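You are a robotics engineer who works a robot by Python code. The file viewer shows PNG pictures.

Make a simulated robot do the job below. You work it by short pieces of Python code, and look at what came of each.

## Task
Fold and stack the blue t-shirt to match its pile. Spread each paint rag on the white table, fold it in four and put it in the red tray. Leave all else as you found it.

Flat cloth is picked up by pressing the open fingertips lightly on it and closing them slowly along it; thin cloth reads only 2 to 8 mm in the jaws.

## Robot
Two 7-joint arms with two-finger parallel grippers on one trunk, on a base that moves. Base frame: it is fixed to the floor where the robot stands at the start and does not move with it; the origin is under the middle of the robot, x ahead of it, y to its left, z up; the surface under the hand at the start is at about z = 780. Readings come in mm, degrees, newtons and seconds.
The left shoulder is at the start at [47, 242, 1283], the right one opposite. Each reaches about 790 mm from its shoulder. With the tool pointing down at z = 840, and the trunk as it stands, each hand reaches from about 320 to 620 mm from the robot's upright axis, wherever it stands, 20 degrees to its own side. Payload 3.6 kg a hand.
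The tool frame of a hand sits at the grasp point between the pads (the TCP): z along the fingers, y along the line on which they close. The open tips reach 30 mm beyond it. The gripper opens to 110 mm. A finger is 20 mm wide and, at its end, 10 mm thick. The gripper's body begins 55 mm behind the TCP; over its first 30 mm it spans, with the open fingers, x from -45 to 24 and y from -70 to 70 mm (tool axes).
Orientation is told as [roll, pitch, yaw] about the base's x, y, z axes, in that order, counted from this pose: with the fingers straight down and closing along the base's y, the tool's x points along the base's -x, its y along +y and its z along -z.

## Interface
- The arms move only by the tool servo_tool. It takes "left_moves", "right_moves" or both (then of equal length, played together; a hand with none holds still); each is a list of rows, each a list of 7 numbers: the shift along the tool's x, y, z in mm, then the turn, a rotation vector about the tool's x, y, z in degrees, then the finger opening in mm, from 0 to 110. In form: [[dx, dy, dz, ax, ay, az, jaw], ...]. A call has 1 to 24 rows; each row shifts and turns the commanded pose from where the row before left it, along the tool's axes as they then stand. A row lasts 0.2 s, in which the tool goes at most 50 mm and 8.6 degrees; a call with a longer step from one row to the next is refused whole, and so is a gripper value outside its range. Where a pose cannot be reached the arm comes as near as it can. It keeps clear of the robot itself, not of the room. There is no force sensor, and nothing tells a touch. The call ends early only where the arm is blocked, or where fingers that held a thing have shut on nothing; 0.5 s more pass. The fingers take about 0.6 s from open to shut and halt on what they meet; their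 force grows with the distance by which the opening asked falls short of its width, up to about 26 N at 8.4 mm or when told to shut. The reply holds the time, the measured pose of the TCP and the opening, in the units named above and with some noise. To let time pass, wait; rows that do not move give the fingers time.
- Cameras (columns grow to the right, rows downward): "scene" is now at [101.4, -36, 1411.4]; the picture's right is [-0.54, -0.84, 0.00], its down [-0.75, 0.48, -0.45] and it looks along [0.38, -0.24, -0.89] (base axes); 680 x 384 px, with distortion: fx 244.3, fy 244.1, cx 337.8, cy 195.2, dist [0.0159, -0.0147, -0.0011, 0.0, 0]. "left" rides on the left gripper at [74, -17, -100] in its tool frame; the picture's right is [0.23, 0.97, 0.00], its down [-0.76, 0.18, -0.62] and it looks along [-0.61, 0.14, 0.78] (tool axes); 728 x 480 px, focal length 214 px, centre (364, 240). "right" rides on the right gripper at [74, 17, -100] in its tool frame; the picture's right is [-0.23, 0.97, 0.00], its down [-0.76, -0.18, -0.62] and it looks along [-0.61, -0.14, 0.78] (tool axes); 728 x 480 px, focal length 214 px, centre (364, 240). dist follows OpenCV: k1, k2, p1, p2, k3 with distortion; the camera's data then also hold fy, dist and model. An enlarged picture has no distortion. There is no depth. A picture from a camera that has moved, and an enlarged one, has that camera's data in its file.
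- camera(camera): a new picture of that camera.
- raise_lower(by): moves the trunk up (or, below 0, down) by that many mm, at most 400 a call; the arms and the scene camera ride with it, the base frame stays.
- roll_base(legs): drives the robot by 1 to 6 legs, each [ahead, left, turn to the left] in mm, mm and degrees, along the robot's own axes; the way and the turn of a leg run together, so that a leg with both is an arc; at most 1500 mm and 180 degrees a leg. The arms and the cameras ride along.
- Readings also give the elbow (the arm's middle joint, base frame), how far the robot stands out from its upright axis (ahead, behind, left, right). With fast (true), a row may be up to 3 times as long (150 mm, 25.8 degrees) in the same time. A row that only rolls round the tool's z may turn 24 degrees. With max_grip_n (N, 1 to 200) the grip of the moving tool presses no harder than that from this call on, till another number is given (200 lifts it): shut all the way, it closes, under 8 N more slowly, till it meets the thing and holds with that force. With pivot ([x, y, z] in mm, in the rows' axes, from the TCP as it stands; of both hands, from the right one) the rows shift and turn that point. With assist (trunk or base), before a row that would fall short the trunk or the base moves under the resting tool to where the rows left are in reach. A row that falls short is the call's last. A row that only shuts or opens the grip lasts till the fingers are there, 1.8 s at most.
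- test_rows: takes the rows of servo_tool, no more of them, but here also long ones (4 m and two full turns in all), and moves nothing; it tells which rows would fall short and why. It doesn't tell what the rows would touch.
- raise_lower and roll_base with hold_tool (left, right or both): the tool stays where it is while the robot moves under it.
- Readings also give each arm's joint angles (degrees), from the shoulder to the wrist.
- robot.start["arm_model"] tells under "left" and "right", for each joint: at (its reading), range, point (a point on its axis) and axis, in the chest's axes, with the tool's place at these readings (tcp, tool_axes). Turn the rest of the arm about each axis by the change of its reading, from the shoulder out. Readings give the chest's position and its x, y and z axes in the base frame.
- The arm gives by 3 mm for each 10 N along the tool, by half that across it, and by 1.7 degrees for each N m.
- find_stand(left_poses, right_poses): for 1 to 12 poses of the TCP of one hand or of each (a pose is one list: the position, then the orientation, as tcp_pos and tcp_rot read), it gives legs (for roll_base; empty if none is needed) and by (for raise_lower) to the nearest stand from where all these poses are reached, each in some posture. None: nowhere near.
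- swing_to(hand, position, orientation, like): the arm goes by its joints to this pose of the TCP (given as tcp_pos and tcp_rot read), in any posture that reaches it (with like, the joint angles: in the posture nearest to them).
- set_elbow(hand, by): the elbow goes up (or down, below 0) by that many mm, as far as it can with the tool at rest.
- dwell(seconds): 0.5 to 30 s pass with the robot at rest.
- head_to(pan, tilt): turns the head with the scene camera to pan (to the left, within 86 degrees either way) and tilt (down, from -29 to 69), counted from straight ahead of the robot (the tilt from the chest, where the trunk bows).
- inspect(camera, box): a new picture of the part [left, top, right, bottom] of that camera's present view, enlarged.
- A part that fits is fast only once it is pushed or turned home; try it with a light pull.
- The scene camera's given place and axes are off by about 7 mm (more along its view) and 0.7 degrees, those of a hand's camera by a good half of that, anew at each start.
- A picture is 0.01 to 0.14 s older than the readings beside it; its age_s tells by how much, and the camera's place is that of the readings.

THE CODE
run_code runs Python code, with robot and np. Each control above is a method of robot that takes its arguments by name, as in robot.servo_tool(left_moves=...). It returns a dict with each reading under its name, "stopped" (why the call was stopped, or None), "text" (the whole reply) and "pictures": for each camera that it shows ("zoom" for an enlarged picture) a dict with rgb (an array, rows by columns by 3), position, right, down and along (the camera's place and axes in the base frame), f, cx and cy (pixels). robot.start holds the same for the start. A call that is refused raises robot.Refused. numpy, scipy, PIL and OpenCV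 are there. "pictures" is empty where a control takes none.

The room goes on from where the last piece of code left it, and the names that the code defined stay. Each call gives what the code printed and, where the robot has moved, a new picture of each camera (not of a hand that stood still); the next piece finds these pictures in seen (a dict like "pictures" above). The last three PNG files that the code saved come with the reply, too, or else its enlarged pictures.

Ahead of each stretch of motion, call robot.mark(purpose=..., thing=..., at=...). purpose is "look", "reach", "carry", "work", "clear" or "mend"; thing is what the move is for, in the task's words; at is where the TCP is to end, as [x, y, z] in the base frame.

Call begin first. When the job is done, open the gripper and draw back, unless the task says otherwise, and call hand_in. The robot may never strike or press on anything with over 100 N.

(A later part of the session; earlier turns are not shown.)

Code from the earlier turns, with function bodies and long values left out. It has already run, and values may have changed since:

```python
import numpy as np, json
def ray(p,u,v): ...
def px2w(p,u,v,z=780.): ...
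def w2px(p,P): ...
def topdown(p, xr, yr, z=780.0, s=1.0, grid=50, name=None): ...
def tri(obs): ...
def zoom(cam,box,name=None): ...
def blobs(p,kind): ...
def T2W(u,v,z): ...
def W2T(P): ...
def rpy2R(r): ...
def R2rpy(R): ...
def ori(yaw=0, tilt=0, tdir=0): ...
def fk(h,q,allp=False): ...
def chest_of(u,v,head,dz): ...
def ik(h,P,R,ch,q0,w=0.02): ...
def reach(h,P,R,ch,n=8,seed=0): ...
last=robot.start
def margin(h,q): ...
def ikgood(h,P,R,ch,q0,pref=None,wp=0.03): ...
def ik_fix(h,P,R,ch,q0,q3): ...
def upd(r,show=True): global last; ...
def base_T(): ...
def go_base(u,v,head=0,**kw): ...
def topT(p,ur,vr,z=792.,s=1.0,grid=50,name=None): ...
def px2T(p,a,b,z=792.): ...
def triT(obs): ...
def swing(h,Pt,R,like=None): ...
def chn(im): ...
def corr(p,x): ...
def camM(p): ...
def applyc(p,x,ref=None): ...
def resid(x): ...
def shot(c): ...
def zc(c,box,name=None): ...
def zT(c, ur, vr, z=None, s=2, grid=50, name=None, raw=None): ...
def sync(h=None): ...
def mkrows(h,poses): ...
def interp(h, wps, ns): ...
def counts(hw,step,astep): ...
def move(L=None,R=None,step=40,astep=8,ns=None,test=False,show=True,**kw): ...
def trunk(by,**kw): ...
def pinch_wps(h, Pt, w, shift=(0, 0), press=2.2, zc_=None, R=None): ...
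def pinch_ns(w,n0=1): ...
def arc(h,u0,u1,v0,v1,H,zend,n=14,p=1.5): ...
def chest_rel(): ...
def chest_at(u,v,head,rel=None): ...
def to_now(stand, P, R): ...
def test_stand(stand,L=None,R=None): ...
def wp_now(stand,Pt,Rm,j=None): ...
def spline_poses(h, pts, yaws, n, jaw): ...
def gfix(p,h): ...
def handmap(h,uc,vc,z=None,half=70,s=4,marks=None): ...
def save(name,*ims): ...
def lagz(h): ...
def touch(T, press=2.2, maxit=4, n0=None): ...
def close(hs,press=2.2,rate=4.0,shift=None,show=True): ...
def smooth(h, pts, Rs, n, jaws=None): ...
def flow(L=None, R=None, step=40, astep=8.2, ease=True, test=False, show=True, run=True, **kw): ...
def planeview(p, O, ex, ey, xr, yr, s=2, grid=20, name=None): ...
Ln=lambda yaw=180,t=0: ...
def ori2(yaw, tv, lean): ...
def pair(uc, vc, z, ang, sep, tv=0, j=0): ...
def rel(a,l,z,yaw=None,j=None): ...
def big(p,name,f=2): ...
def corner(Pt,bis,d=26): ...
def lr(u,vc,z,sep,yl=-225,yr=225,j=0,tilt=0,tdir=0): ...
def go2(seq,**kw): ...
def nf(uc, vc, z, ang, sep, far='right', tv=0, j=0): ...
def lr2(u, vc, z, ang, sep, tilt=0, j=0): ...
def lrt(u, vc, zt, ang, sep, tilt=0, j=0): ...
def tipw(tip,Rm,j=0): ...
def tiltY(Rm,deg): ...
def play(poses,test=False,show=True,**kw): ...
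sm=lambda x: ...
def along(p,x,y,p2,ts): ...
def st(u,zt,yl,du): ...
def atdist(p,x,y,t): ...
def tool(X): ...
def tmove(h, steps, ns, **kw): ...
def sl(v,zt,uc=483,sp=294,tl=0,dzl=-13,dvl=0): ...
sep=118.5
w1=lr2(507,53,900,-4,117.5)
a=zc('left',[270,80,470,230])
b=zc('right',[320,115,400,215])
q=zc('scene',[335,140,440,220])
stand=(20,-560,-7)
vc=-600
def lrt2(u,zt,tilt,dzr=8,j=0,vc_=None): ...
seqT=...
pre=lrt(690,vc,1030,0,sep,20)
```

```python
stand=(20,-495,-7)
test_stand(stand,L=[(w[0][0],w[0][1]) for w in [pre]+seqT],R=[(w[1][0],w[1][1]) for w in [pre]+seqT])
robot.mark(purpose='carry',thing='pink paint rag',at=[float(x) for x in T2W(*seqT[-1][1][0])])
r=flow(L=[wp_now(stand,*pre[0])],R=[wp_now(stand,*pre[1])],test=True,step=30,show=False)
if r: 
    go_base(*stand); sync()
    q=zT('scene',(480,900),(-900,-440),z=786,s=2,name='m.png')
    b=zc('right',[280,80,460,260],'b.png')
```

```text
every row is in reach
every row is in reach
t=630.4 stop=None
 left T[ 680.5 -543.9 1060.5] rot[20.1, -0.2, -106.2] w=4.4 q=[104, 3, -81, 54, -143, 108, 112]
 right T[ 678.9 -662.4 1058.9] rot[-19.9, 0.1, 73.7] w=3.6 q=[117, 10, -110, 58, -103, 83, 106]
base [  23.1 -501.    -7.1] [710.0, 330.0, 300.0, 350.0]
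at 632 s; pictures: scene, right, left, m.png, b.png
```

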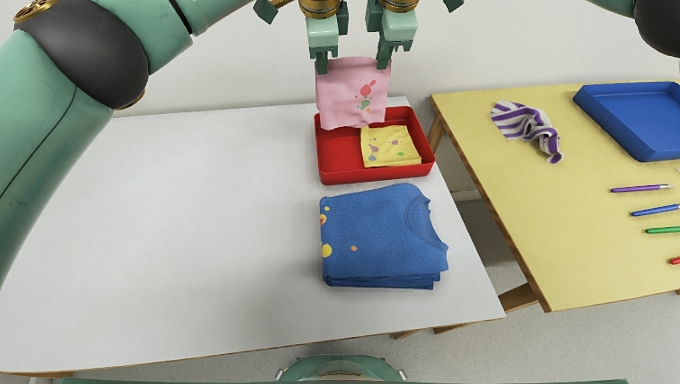

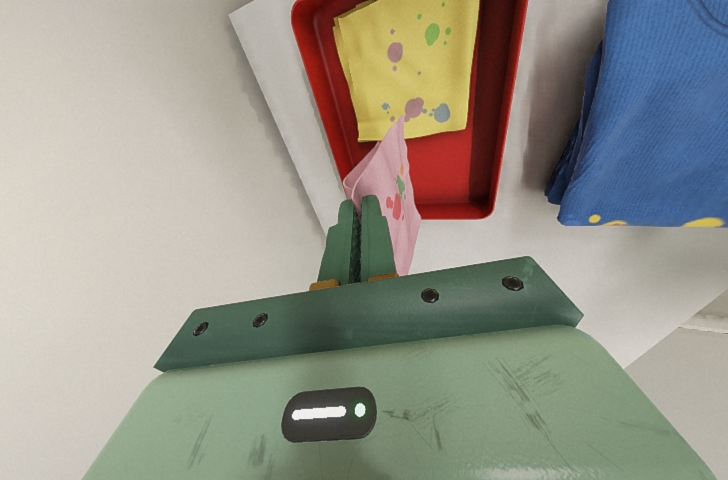

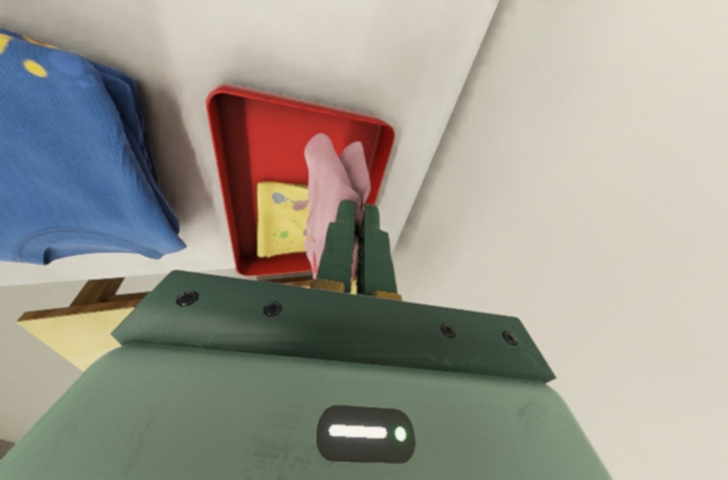

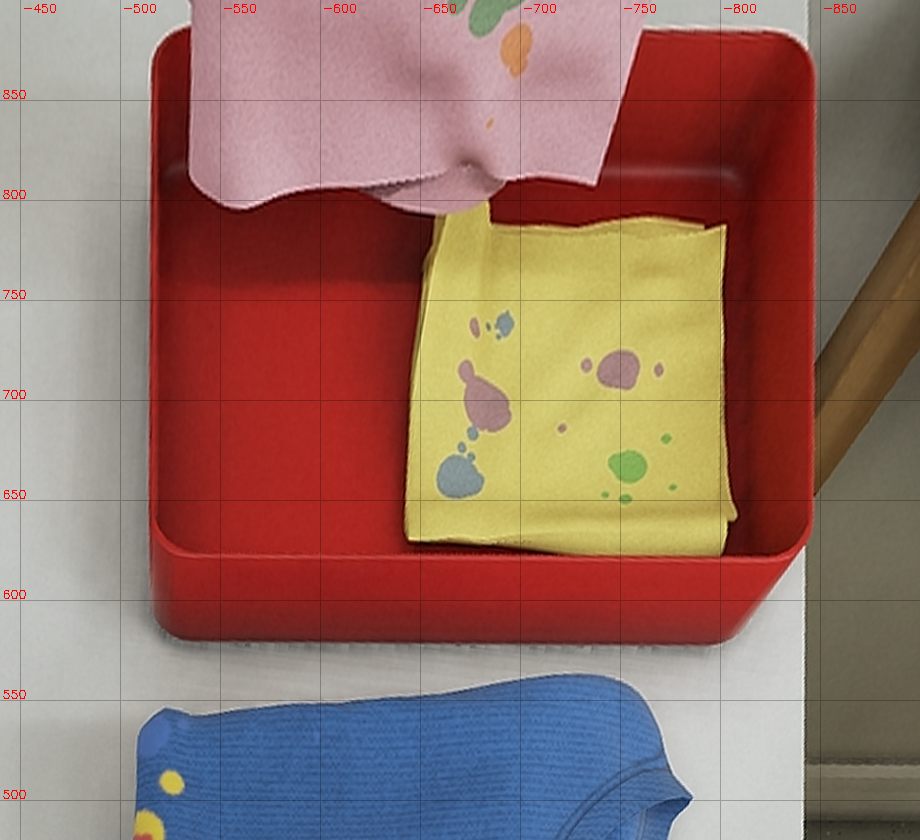

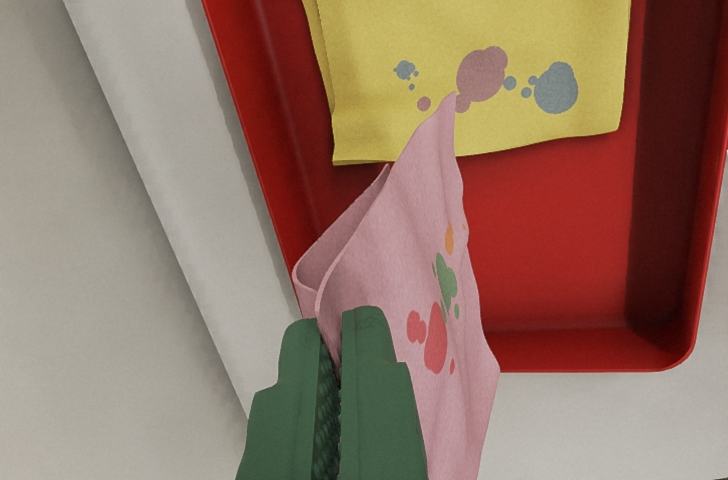

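```python
vc=-607
seqT=[lrt2(750,1005,30,0),lrt2(784,960,36,3),lrt2(772,930,35,5),lrt2(706,864,26,8),lrt2(654,813,17,10),lrt2(637,800,15,12)]
r=go2(seqT,step=26,test=True)
b=zc('right',[160,60,480,280]); a=zc('left',[240,80,560,300]); save('h.png',a['rgb'],b['rgb'])
```

```text
every row is in reach
t=635.0 stop=None
 left T[ 628.7 -547.9  831.4] rot[14.9, 0.1, -106.5] w=4.4 q=[85, 5, -94, 60, -139, 85, 133]
 right T[ 629.3 -665.9  841. ] rot[-15.1, -0.2, 73.6] w=3.6 q=[97, 14, -114, 68, -113, 66, 124]
 lag {'left': [-0.5, -0.2, -0.4], 'right': [0.1, 0.4, 0.0]}
at 635 s; pictures: scene, right, left, h.png
```

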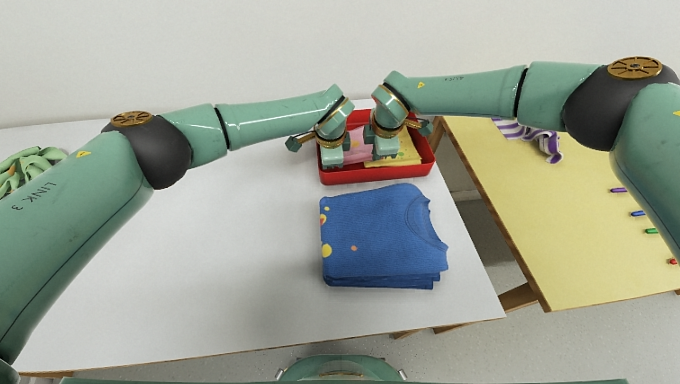

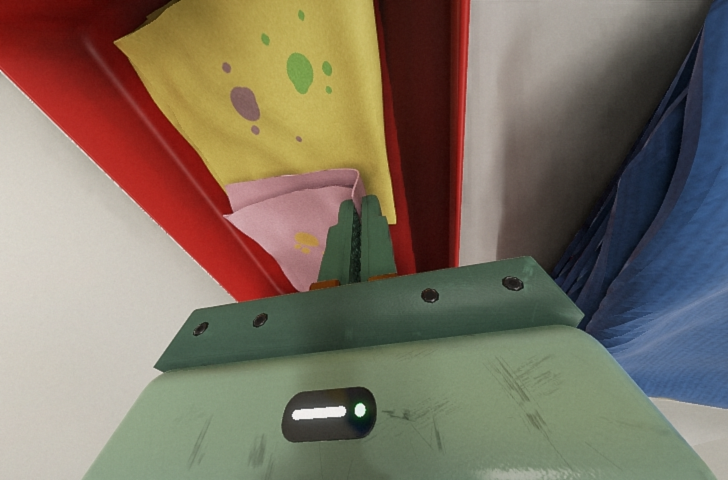

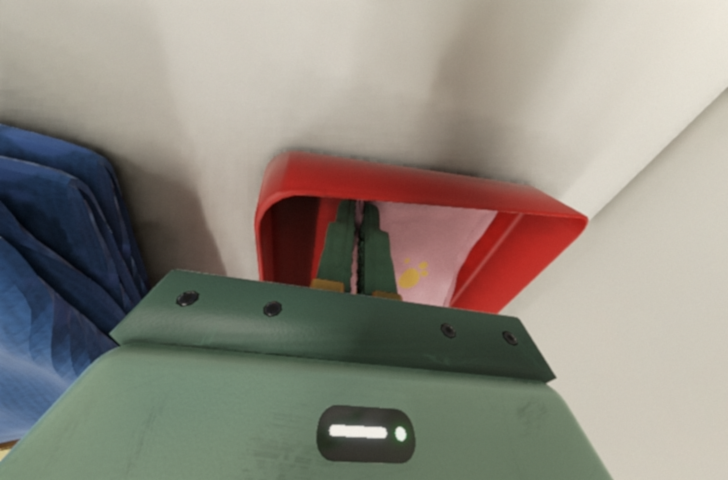

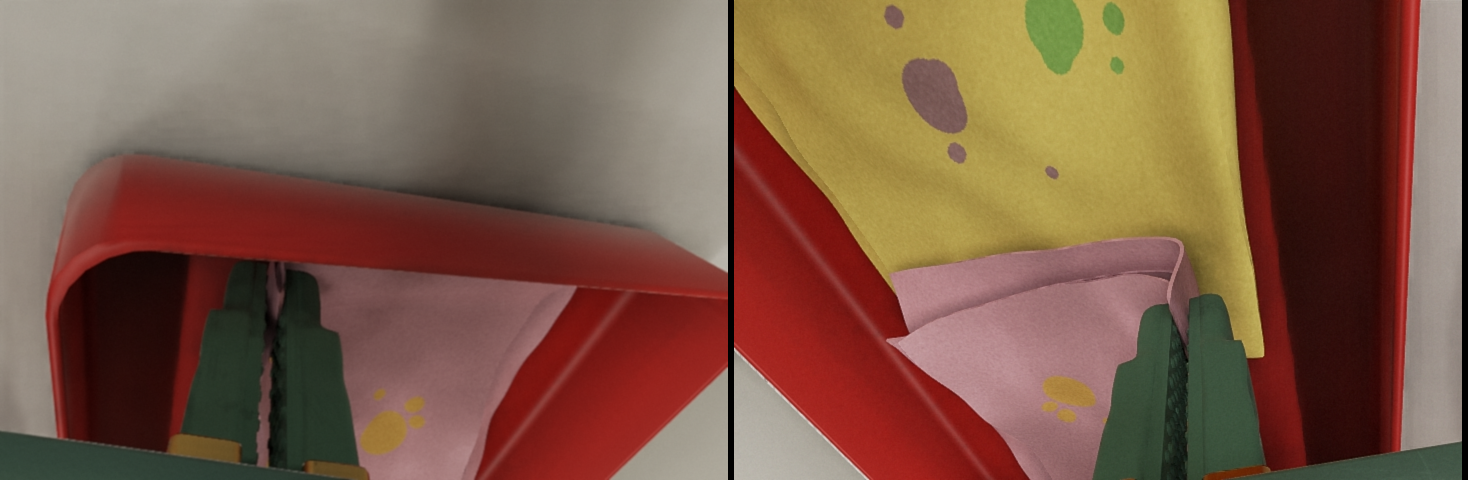

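```python
import inspect as _i
robot.mark(purpose='clear',thing='pink paint rag',at=list(T2W(560,-666,960)))
seq=[lrt2(631,801,11,12,24),lrt2(618,808,3,12,26),lrt2(617,832,2,8,26),lrt2(612,880,0,0,30)]
r=move([w[0] for w in seq],[w[1] for w in seq],ns=[3,2,1,2])
print(r['stopped'])
```

```text
t=637.0 stop=None
 left T[ 611.8 -547.7  912.9] rot[0.1, 0.0, -106.7] w=30.2 q=[94, 4, -92, 56, -125, 102, 117]
 right T[ 611.6 -666.1  910.2] rot[-0.3, -0.1, 73.4] w=28.5 q=[104, 11, -113, 61, -100, 86, 104]
 lag {'left': [-0.2, 0.1, 0.1], 'right': [-0.4, 0.1, 0.2]}
None
at 637 s; pictures: scene, right, left
```

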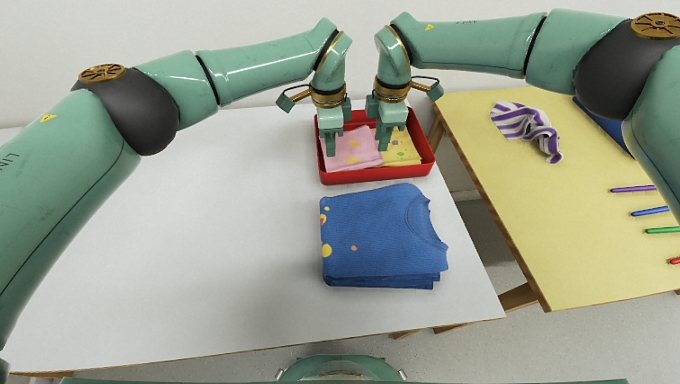

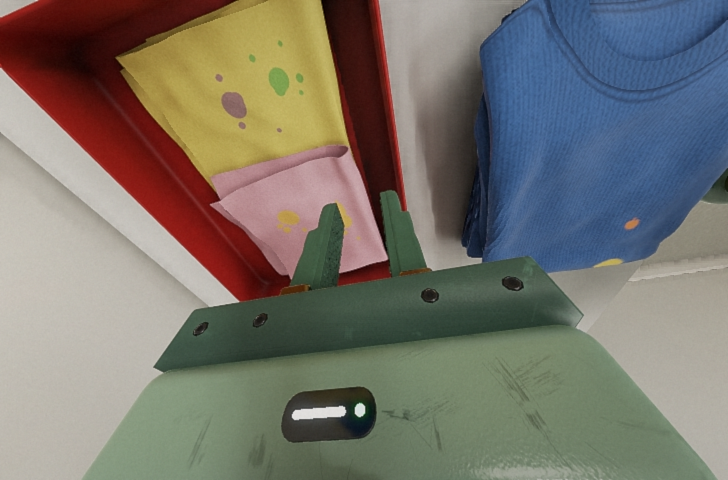

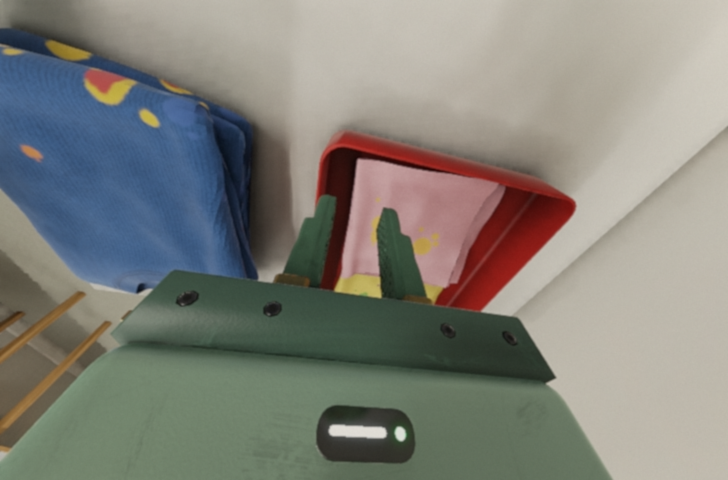

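```python
q=zc('right',[90,0,430,310],'a.png'); q=zc('left',[300,110,590,340],'b.png'); zT('scene',(560,850),(-850,-490),z=795,s=2,grid=50,name='c.png')
```

```text
at 637 s; pictures: a.png, b.png, c.png
```

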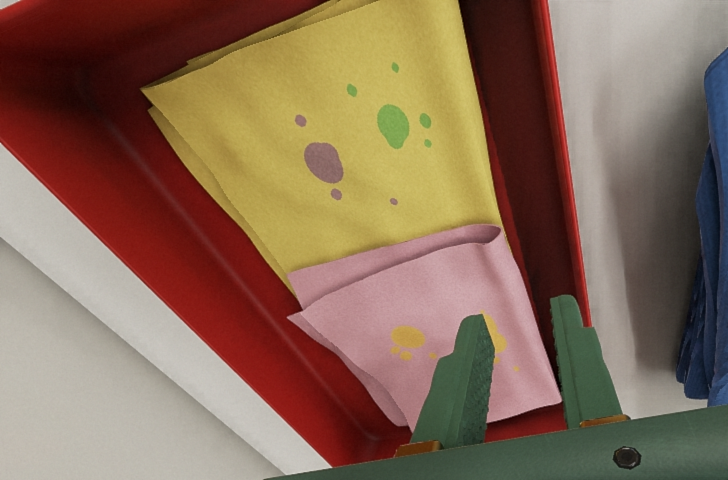

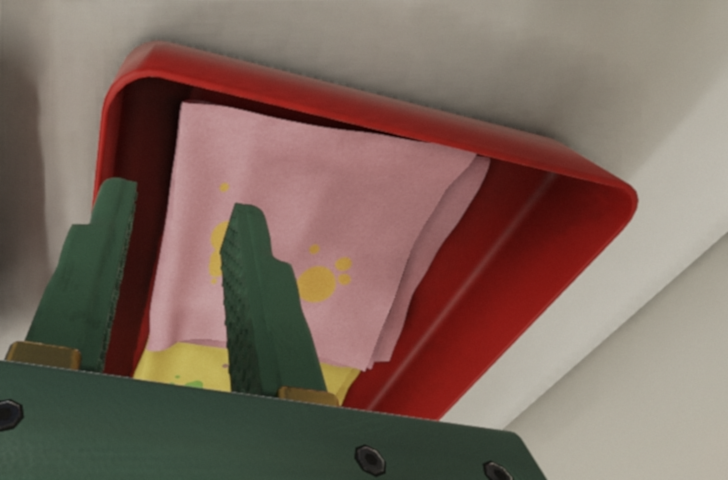

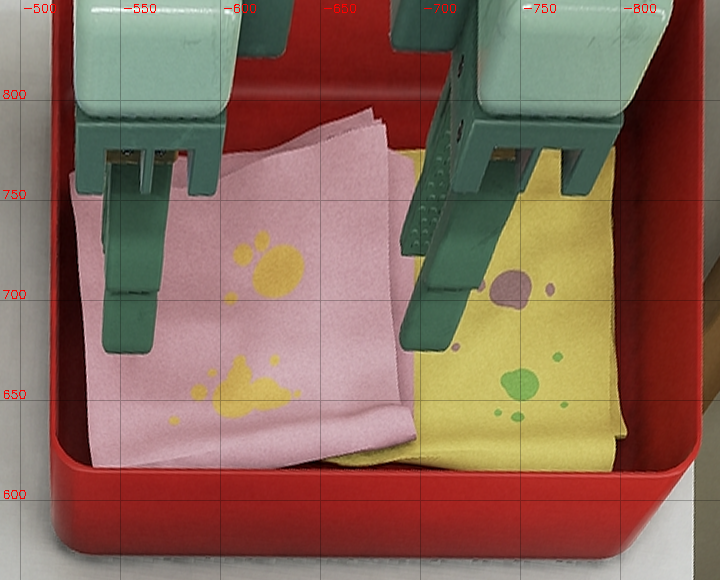

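```python
robot.mark(purpose='clear',thing='pink paint rag',at=list(T2W(430,-780,990)))
r=flow(L=[((590,-520,965),None,34),((450,-300,1000),ori(-105),36)],R=[((590,-680,965),None,34),((440,-770,1000),ori(90),36)],test=True)
robot.mark(purpose='reach',thing='green paint rag',at=list(T2W(690,400,860)))
go_base(15,80,0); sync()
r=robot.head_to(pan=20,tilt=45); upd(r)
print(last['left_elbow'] if 'left_elbow' in last else [k for k in last])
```

```text
every row is in reach
t=639.4 stop=None
 left T[ 448.9 -299.8  999.7] rot[0.2, 0.2, -121.6] w=34.4 q=[105, 61, -91, 127, -122, 112, 112]
 right T[ 440.1 -769.3 1000.1] rot[-0.2, -0.1, 73.5] w=35.5 q=[126, 48, -116, 116, -104, 91, 119]
 lag {'left': [-1.1, 0.2, -0.3], 'right': [0.1, 0.7, 0.1]}
t=643.2 stop=None
 left T[ 407.3  318.6 1000.3] rot[0.1, 0.2, -114.3] w=34.4 q=[105, 61, -91, 127, -122, 112, 112]
 right T[ 457.4 -148.6 1000.2] rot[-0.1, -0.1, 80.8] w=35.5 q=[126, 48, -117, 116, -104, 91, 119]
base [ 8.5 65.1  0.3] [500.0, 330.0, 560.0, 530.0]
t=644.5 stop=None
 left T[ 407.4  318.9 1000.2] rot[0.1, 0.2, -114.3] w=34.4 q=[105, 61, -91, 127, -122, 112, 112]
 right T[ 457.6 -148.2 1000.2] rot[-0.1, -0.1, 80.8] w=35.5 q=[126, 48, -117, 116, -104, 91, 119]
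[412.8, 471.0, 1180.0]
at 644 s; pictures: scene, right, left
```

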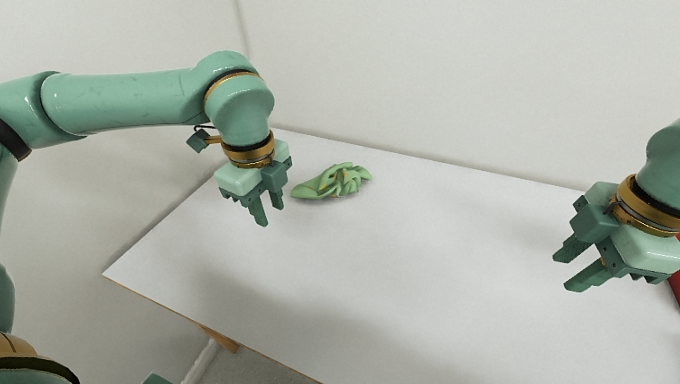

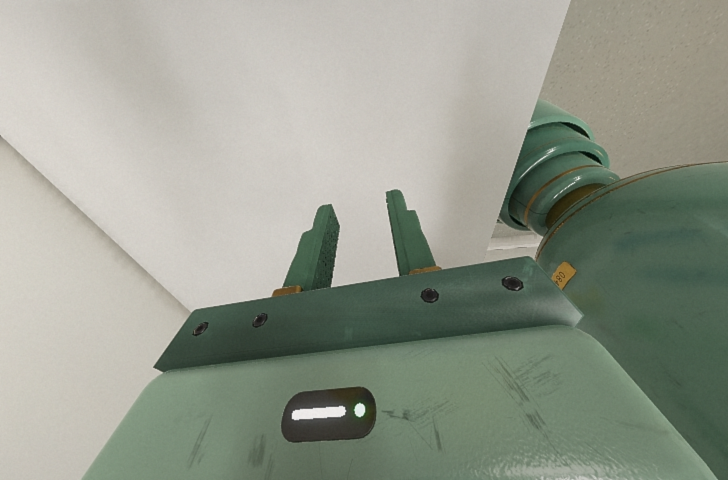

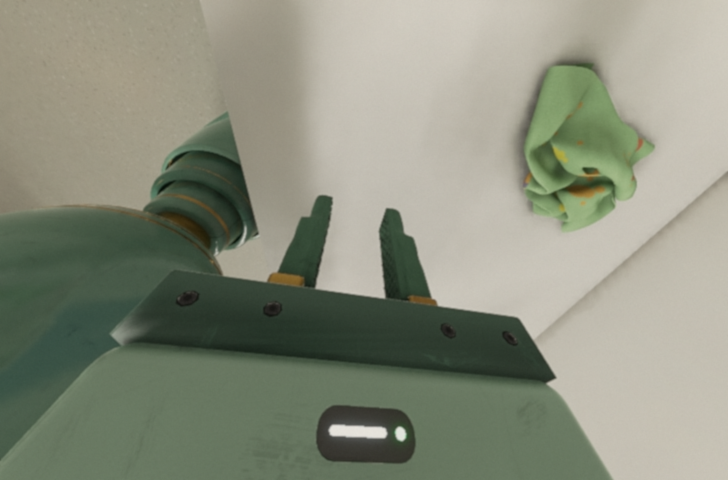

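```python
qs=zT('scene',(580,880),(140,470),z=795,s=2.2,grid=50,name='c.png',raw='a.png'); ql=zc('left',[490,50,700,245],'b.png')
```

```text
at 644 s; pictures: a.png, c.png, b.png
```

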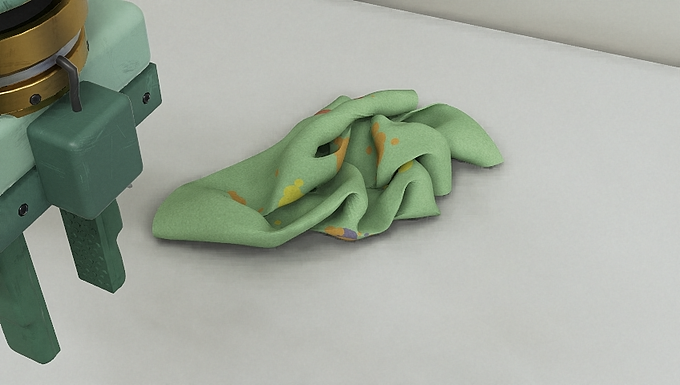

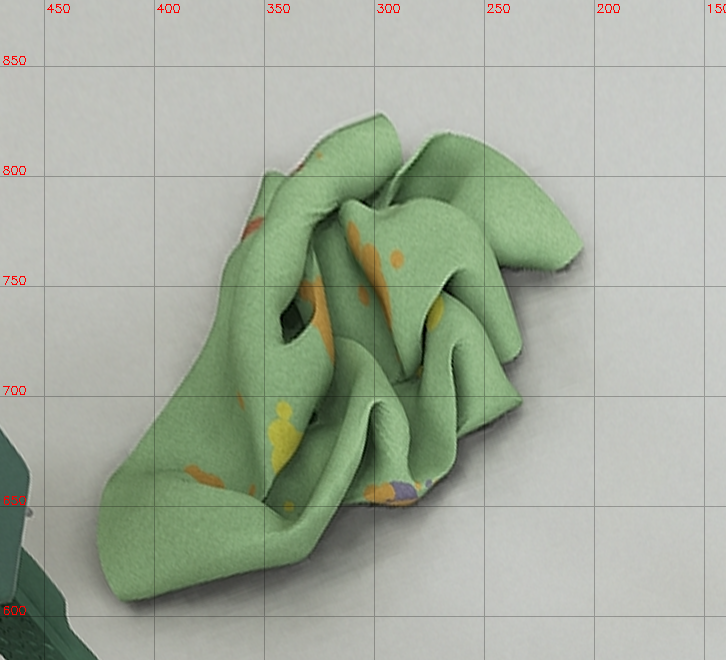

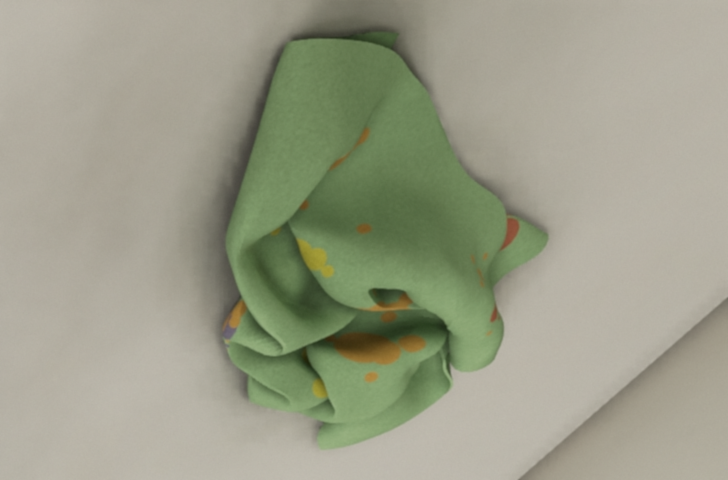

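```python
q1=zc('scene',[285,155,345,205],'a.png'); q2=zc('scene',[325,157,380,200],'b.png'); q3=zc('left',[520,50,670,170],'c.png')
```

```text
at 644 s; pictures: a.png, b.png, c.png
```

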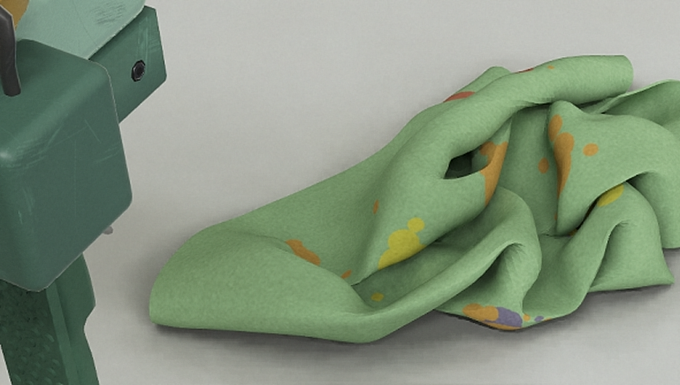

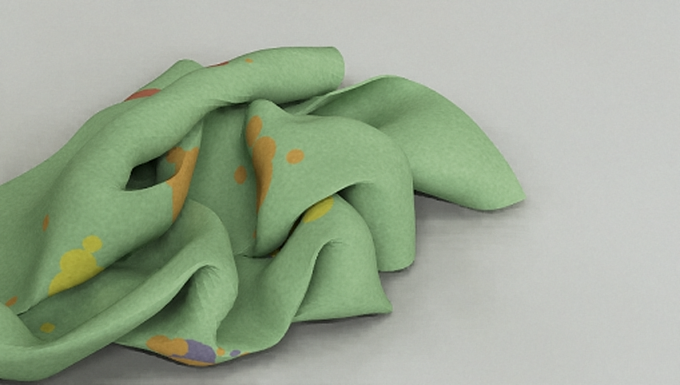

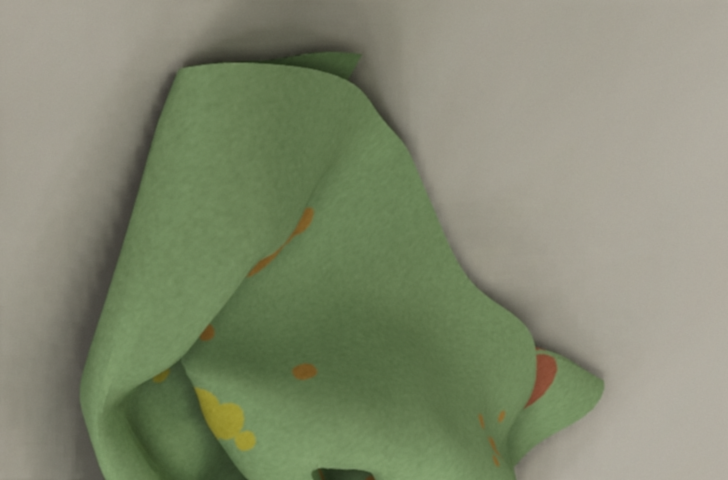

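```python
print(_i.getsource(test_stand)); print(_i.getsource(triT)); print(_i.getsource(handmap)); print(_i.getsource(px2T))
print(np.round(px2T(q3,361,54,786),1), np.round(px2T(q3,361,54,790),1))
print(triT([(q3,183,68),(q1,153,322)]))
print(triT([(q3,603,380),(q1,503,68)]))
print(triT([(q3,307,215),(q1,290,243)]))
print(triT([(ql,325,445),(q2,523,200)]))
print(triT([(ql,250,402),(q2,392,312)]))
for st in [(8.5,65,0.3),(15,90,-10)]:
    for P,Rm in [((640,430,812),ori(-90)),((640,430,812),ori(-135)),((770,225,812),ori(-180,15,0))]:
        print(st,P); test_stand(st,[(P,Rm,36)],None)
```

```text
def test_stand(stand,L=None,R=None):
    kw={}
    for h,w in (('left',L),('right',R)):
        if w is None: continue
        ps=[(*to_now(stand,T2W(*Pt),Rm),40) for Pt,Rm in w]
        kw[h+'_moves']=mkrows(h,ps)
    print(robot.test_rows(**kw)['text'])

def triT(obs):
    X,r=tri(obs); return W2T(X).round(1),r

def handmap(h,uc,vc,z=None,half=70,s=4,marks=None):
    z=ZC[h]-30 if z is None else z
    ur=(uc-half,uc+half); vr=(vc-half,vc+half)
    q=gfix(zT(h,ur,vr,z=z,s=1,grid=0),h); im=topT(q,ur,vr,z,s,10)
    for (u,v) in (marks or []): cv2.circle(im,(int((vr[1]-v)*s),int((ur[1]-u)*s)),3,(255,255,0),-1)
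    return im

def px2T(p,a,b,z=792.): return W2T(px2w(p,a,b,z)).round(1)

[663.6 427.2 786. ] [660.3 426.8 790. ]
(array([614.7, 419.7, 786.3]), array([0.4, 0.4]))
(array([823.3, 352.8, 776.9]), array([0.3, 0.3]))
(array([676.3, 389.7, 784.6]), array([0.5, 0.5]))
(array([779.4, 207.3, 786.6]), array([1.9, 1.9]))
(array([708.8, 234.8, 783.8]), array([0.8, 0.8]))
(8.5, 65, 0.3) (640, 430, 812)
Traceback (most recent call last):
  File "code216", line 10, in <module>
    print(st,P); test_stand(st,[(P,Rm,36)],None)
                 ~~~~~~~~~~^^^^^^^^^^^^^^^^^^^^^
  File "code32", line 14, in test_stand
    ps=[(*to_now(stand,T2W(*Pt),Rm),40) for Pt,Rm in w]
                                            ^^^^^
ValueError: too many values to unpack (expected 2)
at 644 s; pictures: none, as the robot has not moved
```

```python
for st in [(8.5,65,0.3),(15,90,-10)]:
    for P,Rm in [((645,420,812),ori(-90)),((645,420,812),ori(-90,10,0)),((645,420,812),ori(-135)),((770,225,812),ori(-180,15,0))]:
        print(st,P); test_stand(st,[(P,Rm)],None)
```

```text
(8.5, 65, 0.3) (645, 420, 812)
every row is in reach
(8.5, 65, 0.3) (645, 420, 812)
every row is in reach
(8.5, 65, 0.3) (645, 420, 812)
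every row is in reach
(8.5, 65, 0.3) (770, 225, 812)
left hand would fall short: row 1 (row 1: the arm is stretched; short by 65.0 mm and 12.0 degrees; the last pose is in reach with the trunk moved by -200.0 mm; with assist the robot looks for a place from which the rows are in reach)
(15, 90, -10) (645, 420, 812)
every row is in reach
(15, 90, -10) (645, 420, 812)
every row is in reach
(15, 90, -10) (645, 420, 812)
every row is in reach
(15, 90, -10) (770, 225, 812)
left hand would fall short: row 1 (row 1: the arm is stretched; short by 13.0 mm and 2.0 degrees; the last pose is in reach with the trunk moved by -100.0 mm; with assist the robot looks for a place from which the rows are in reach)
at 644 s; pictures: scene
```

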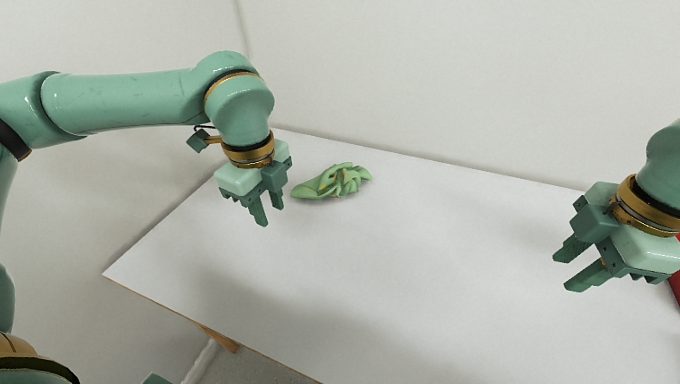

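```python
robot.mark(purpose='reach',thing='green paint rag',at=list(T2W(645,420,815)))
r=flow(L=[((560,420,950),ori(-95),36),((632,462,862),ori(-90,8,-90),36)],test=True)
print(W2T(np.array(last['left_elbow'])).round())
p=shot('left'); a,b=w2px(p,np.array([T2W(650,410,790)])); print(a,b)
ql2=zc('left',[a[0]-110,b[0]-75,a[0]+110,b[0]+75],'a.png')
```

```text
every row is in reach
t=646.9 stop=None
 left T[632.2 462.2 862.3] rot[-0.2, -8.1, -106.4] w=34.4 q=[88, 37, -90, 40, -111, 94, 63]
 right T[ 457.7 -148.2 1000.3] rot[-0.1, -0.1, 80.8] w=35.5 q=[126, 48, -117, 116, -104, 91, 119]
 lag {'left': [0.2, 0.2, 0.3]}
[ 349.  474. 1109.]
[367.62341016] [226.0405626]
at 647 s; pictures: scene, left, a.png
```

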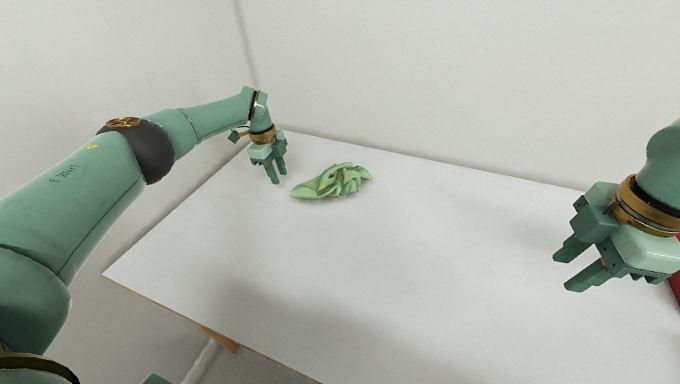

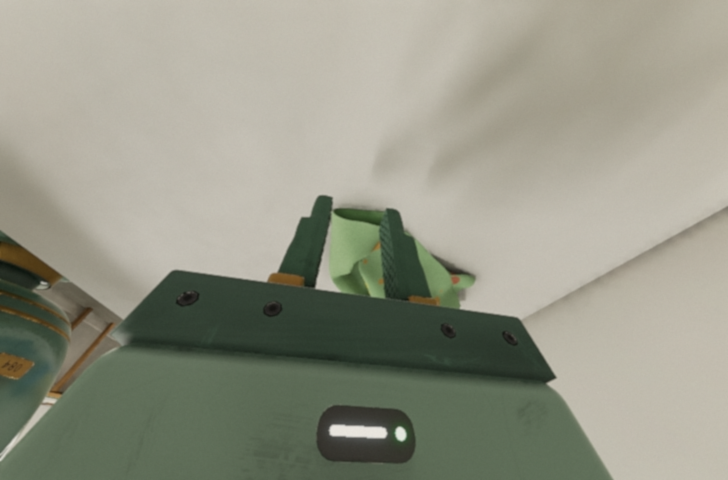

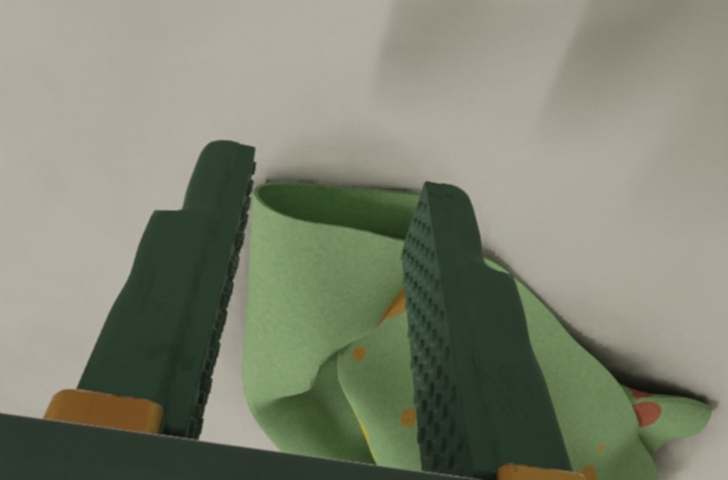

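```python
robot.mark(purpose='reach',thing='green paint rag',at=list(T2W(625,408,813)))
print(touch({'left':(625,408,814.3,ori(-90),42)},press=2.6))
r=close(['left'],press=2.8)
ql2=zc('left',[270,150,470,282],'a.png')
```

```text
z {'left': 814.7} lag {'left': np.float64(3.4)}
{'left': 814.7}
t=657.0 stop=None
 left T[626.1 408.  814.8] rot[0.2, 0.1, -106.6] w=5.3 q=[84, 34, -92, 50, -118, 87, 81]
 right T[ 457.4 -148.4 1000.3] rot[-0.1, -0.1, 80.8] w=35.5 q=[126, 48, -117, 116, -104, 91, 119]
 lag {'left': [1.1, 0.0, 2.0]}
at 657 s; pictures: scene, left, a.png
```

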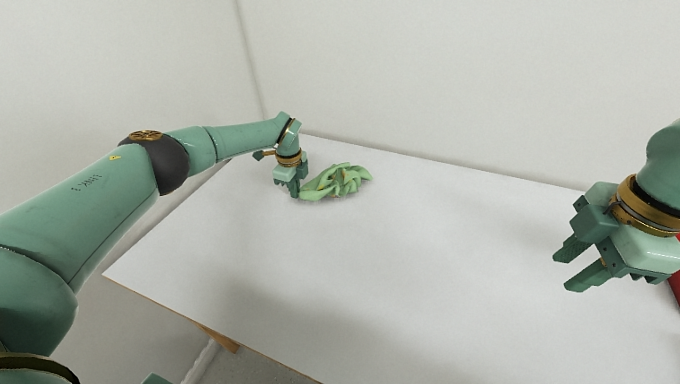

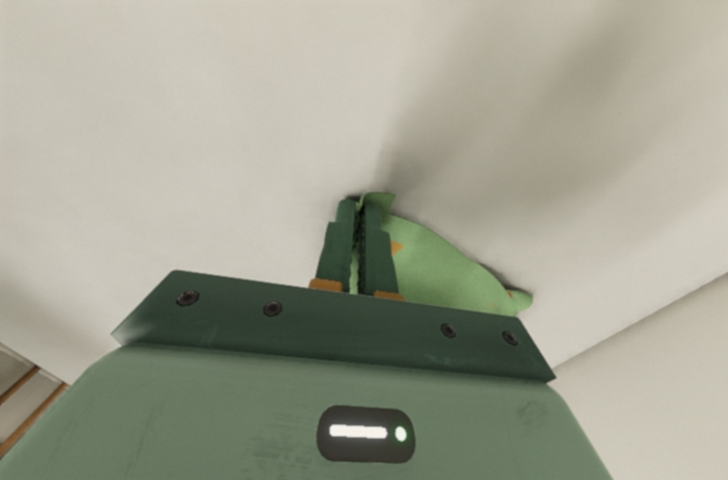

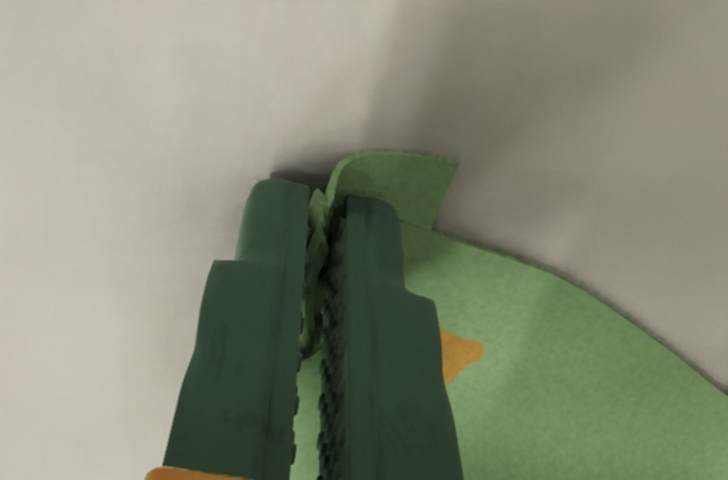

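```python
robot.mark(purpose='work',thing='green paint rag',at=list(T2W(440,100,1250)))
L=[((618,395,880),ori(-100),0),((545,290,1070),ori(-180),0),((440,105,1250),ori(-275),0)]
R=[((456,-150,1000),ori(90),34),((440,-160,1000),ori(80,40,80),32),((415,-150,985),ori(70,82,70),30)]
r=flow(L,R,test=True)
r=robot.head_to(pan=5,tilt=35); upd(r)
print(W2T(np.array(last['left_elbow'])).round(),W2T(np.array(last['right_elbow'])).round())
```

```text
every row is in reach
t=663.3 stop=None
 left T[ 440.3  105.  1250. ] rot[0.0, -0.1, 68.5] w=3.4 q=[141, 14, -94, 82, -96, 126, -70]
 right T[ 415.6 -150.4  985.6] rot[0.0, -82.0, 53.3] w=29.4 q=[80, 85, -101, 124, -1, 35, 46]
 lag {'left': [0.3, -0.0, 0.0], 'right': [0.6, -0.4, 0.6]}
t=664.6 stop=None
 left T[ 440.   104.8 1250.3] rot[0.0, -0.1, 68.5] w=3.4 q=[141, 14, -94, 82, -96, 126, -70]
 right T[ 415.6 -150.4  985.5] rot[-0.1, -81.9, 53.5] w=29.4 q=[80, 85, -101, 124, -1, 35, 46]
[ 321.  358. 1366.] [ 142. -483. 1139.]
at 665 s; pictures: scene, right, left
```

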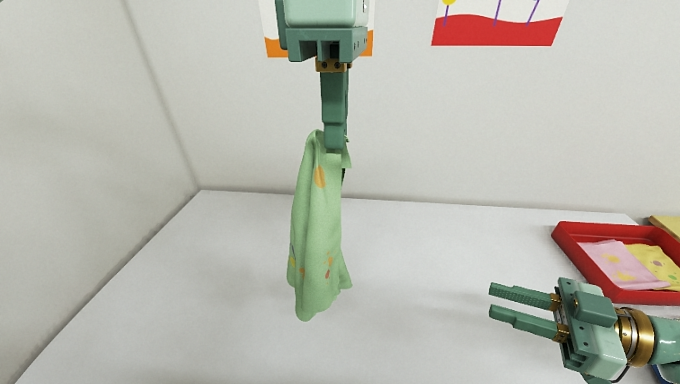

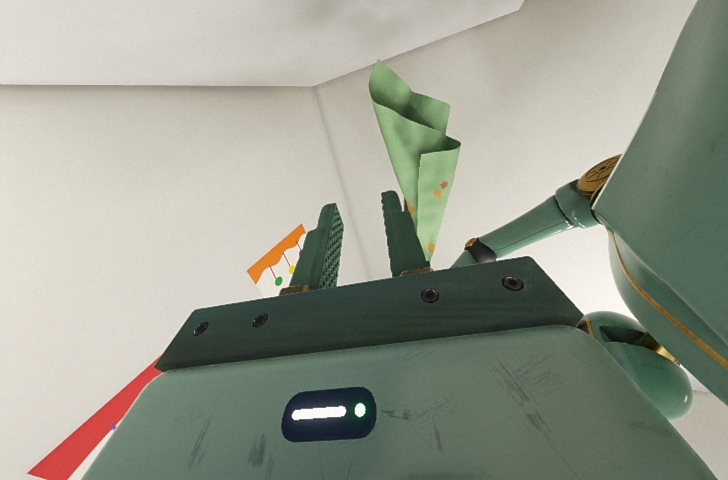

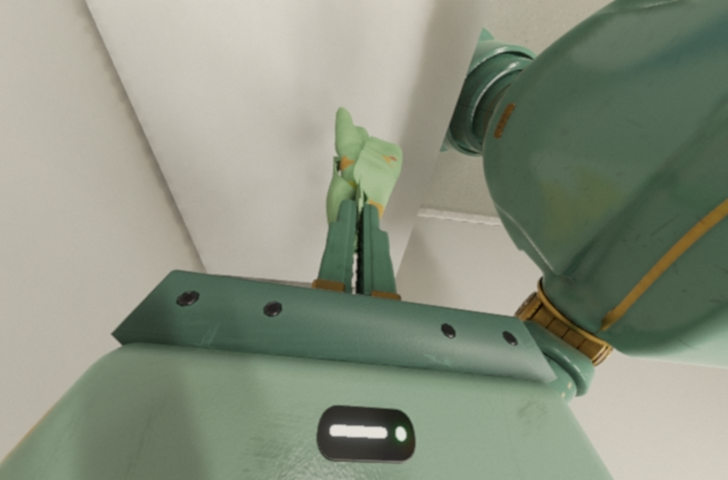

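```python
qr=zc('right',[280,45,580,275],'a.png'); qs=zc('scene',[200,115,440,330],'b.png'); ql=zc('left',[270,95,460,230],'c.png')
```

```text
at 667 s; pictures: a.png, b.png, c.png
```

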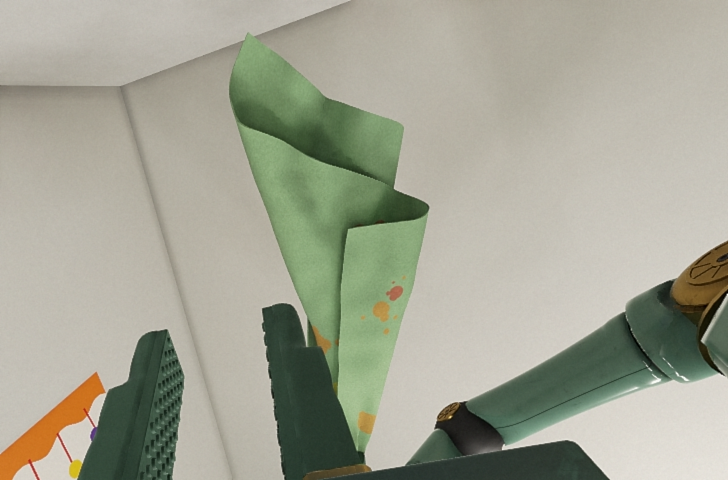

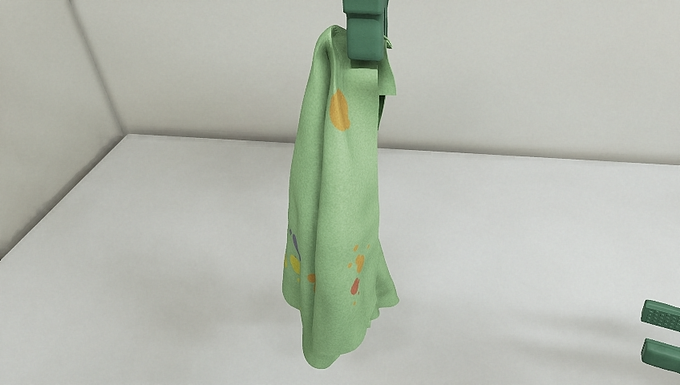

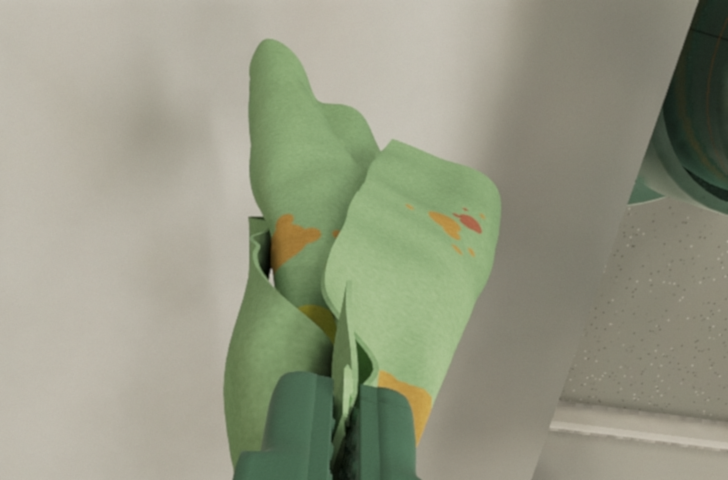

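```python
print('B',triT([(qr,348,229),(ql,392,140)]))
print('D',triT([(qr,311,320),(ql,249,217)]))
print('spot red',triT([(qr,395,293),(ql,470,222),(qs,355,286)]))
print('spot or',triT([(qr,381,311),(ql,445,224),(qs,359,263)]))
print('A',triT([(qs,396,95),(ql,347,281)]))
print('fold bottom',triT([(qr,429,208),(qs,318,367)]))
print('fold 2',triT([(qr,232,95),(qs,398,300),(ql,268,42)]))
B=triT([(qr,348,229),(ql,392,140)])[0]
print(w2px(qs,np.array([T2W(*B)])))
```

```text
B (array([422.6,  98.4, 997.2]), array([1.2, 1.2]))
D (array([ 469.1,  116.2, 1071.9]), array([5.5, 5.5]))
spot red (array([ 394.8,  110.6, 1055.3]), array([2.5, 0.7, 2.9]))
spot or (array([ 405.9,  108.8, 1068.3]), array([2.5, 0.6, 2.8]))
A (array([ 441.9,   85.8, 1194.6]), array([0.6, 0.6]))
fold bottom (array([366.6, 136. , 999.3]), array([1.9, 1.9]))
fold 2 (array([487.4,  81.3, 903.1]), array([6.5, 7.8, 1.6]))
(array([374.69250798]), array([305.96133799]))
at 667 s; pictures: none, as the robot has not moved
```

```python
robot.mark(purpose='reach',thing='green paint rag',at=list(T2W(425,105,1012)))
Rg=ori(97,85,97)
r=flow(L=[((440,105,1250),ori(-324),0)],R=[(tipw((428,55,1010),Rg,26))],test=True,step=32,astep=6.5)
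robot.dwell(seconds=1.0)
qr=zc('right',[250,40,530,260],'a.png'); ql=zc('left',[270,95,460,230],'c.png'); qs=zc('scene',[230,200,430,330],'b.png')
```

```text
every row is in reach
t=669.0 stop=None
 left T[ 440.2  105.  1250.1] rot[-0.1, 0.1, 19.5] w=3.2 q=[142, 14, -96, 82, -94, 125, -119]
 right T[ 431.5   25.7 1012.9] rot[-0.5, -85.0, 81.1] w=26.4 q=[90, 51, -103, 112, -8, 40, 58]
 lag {'left': [0.2, 0.0, 0.1], 'right': [-0.2, 0.4, 0.3]}
at 670 s; pictures: scene, right, left, a.png, c.png, b.png
```

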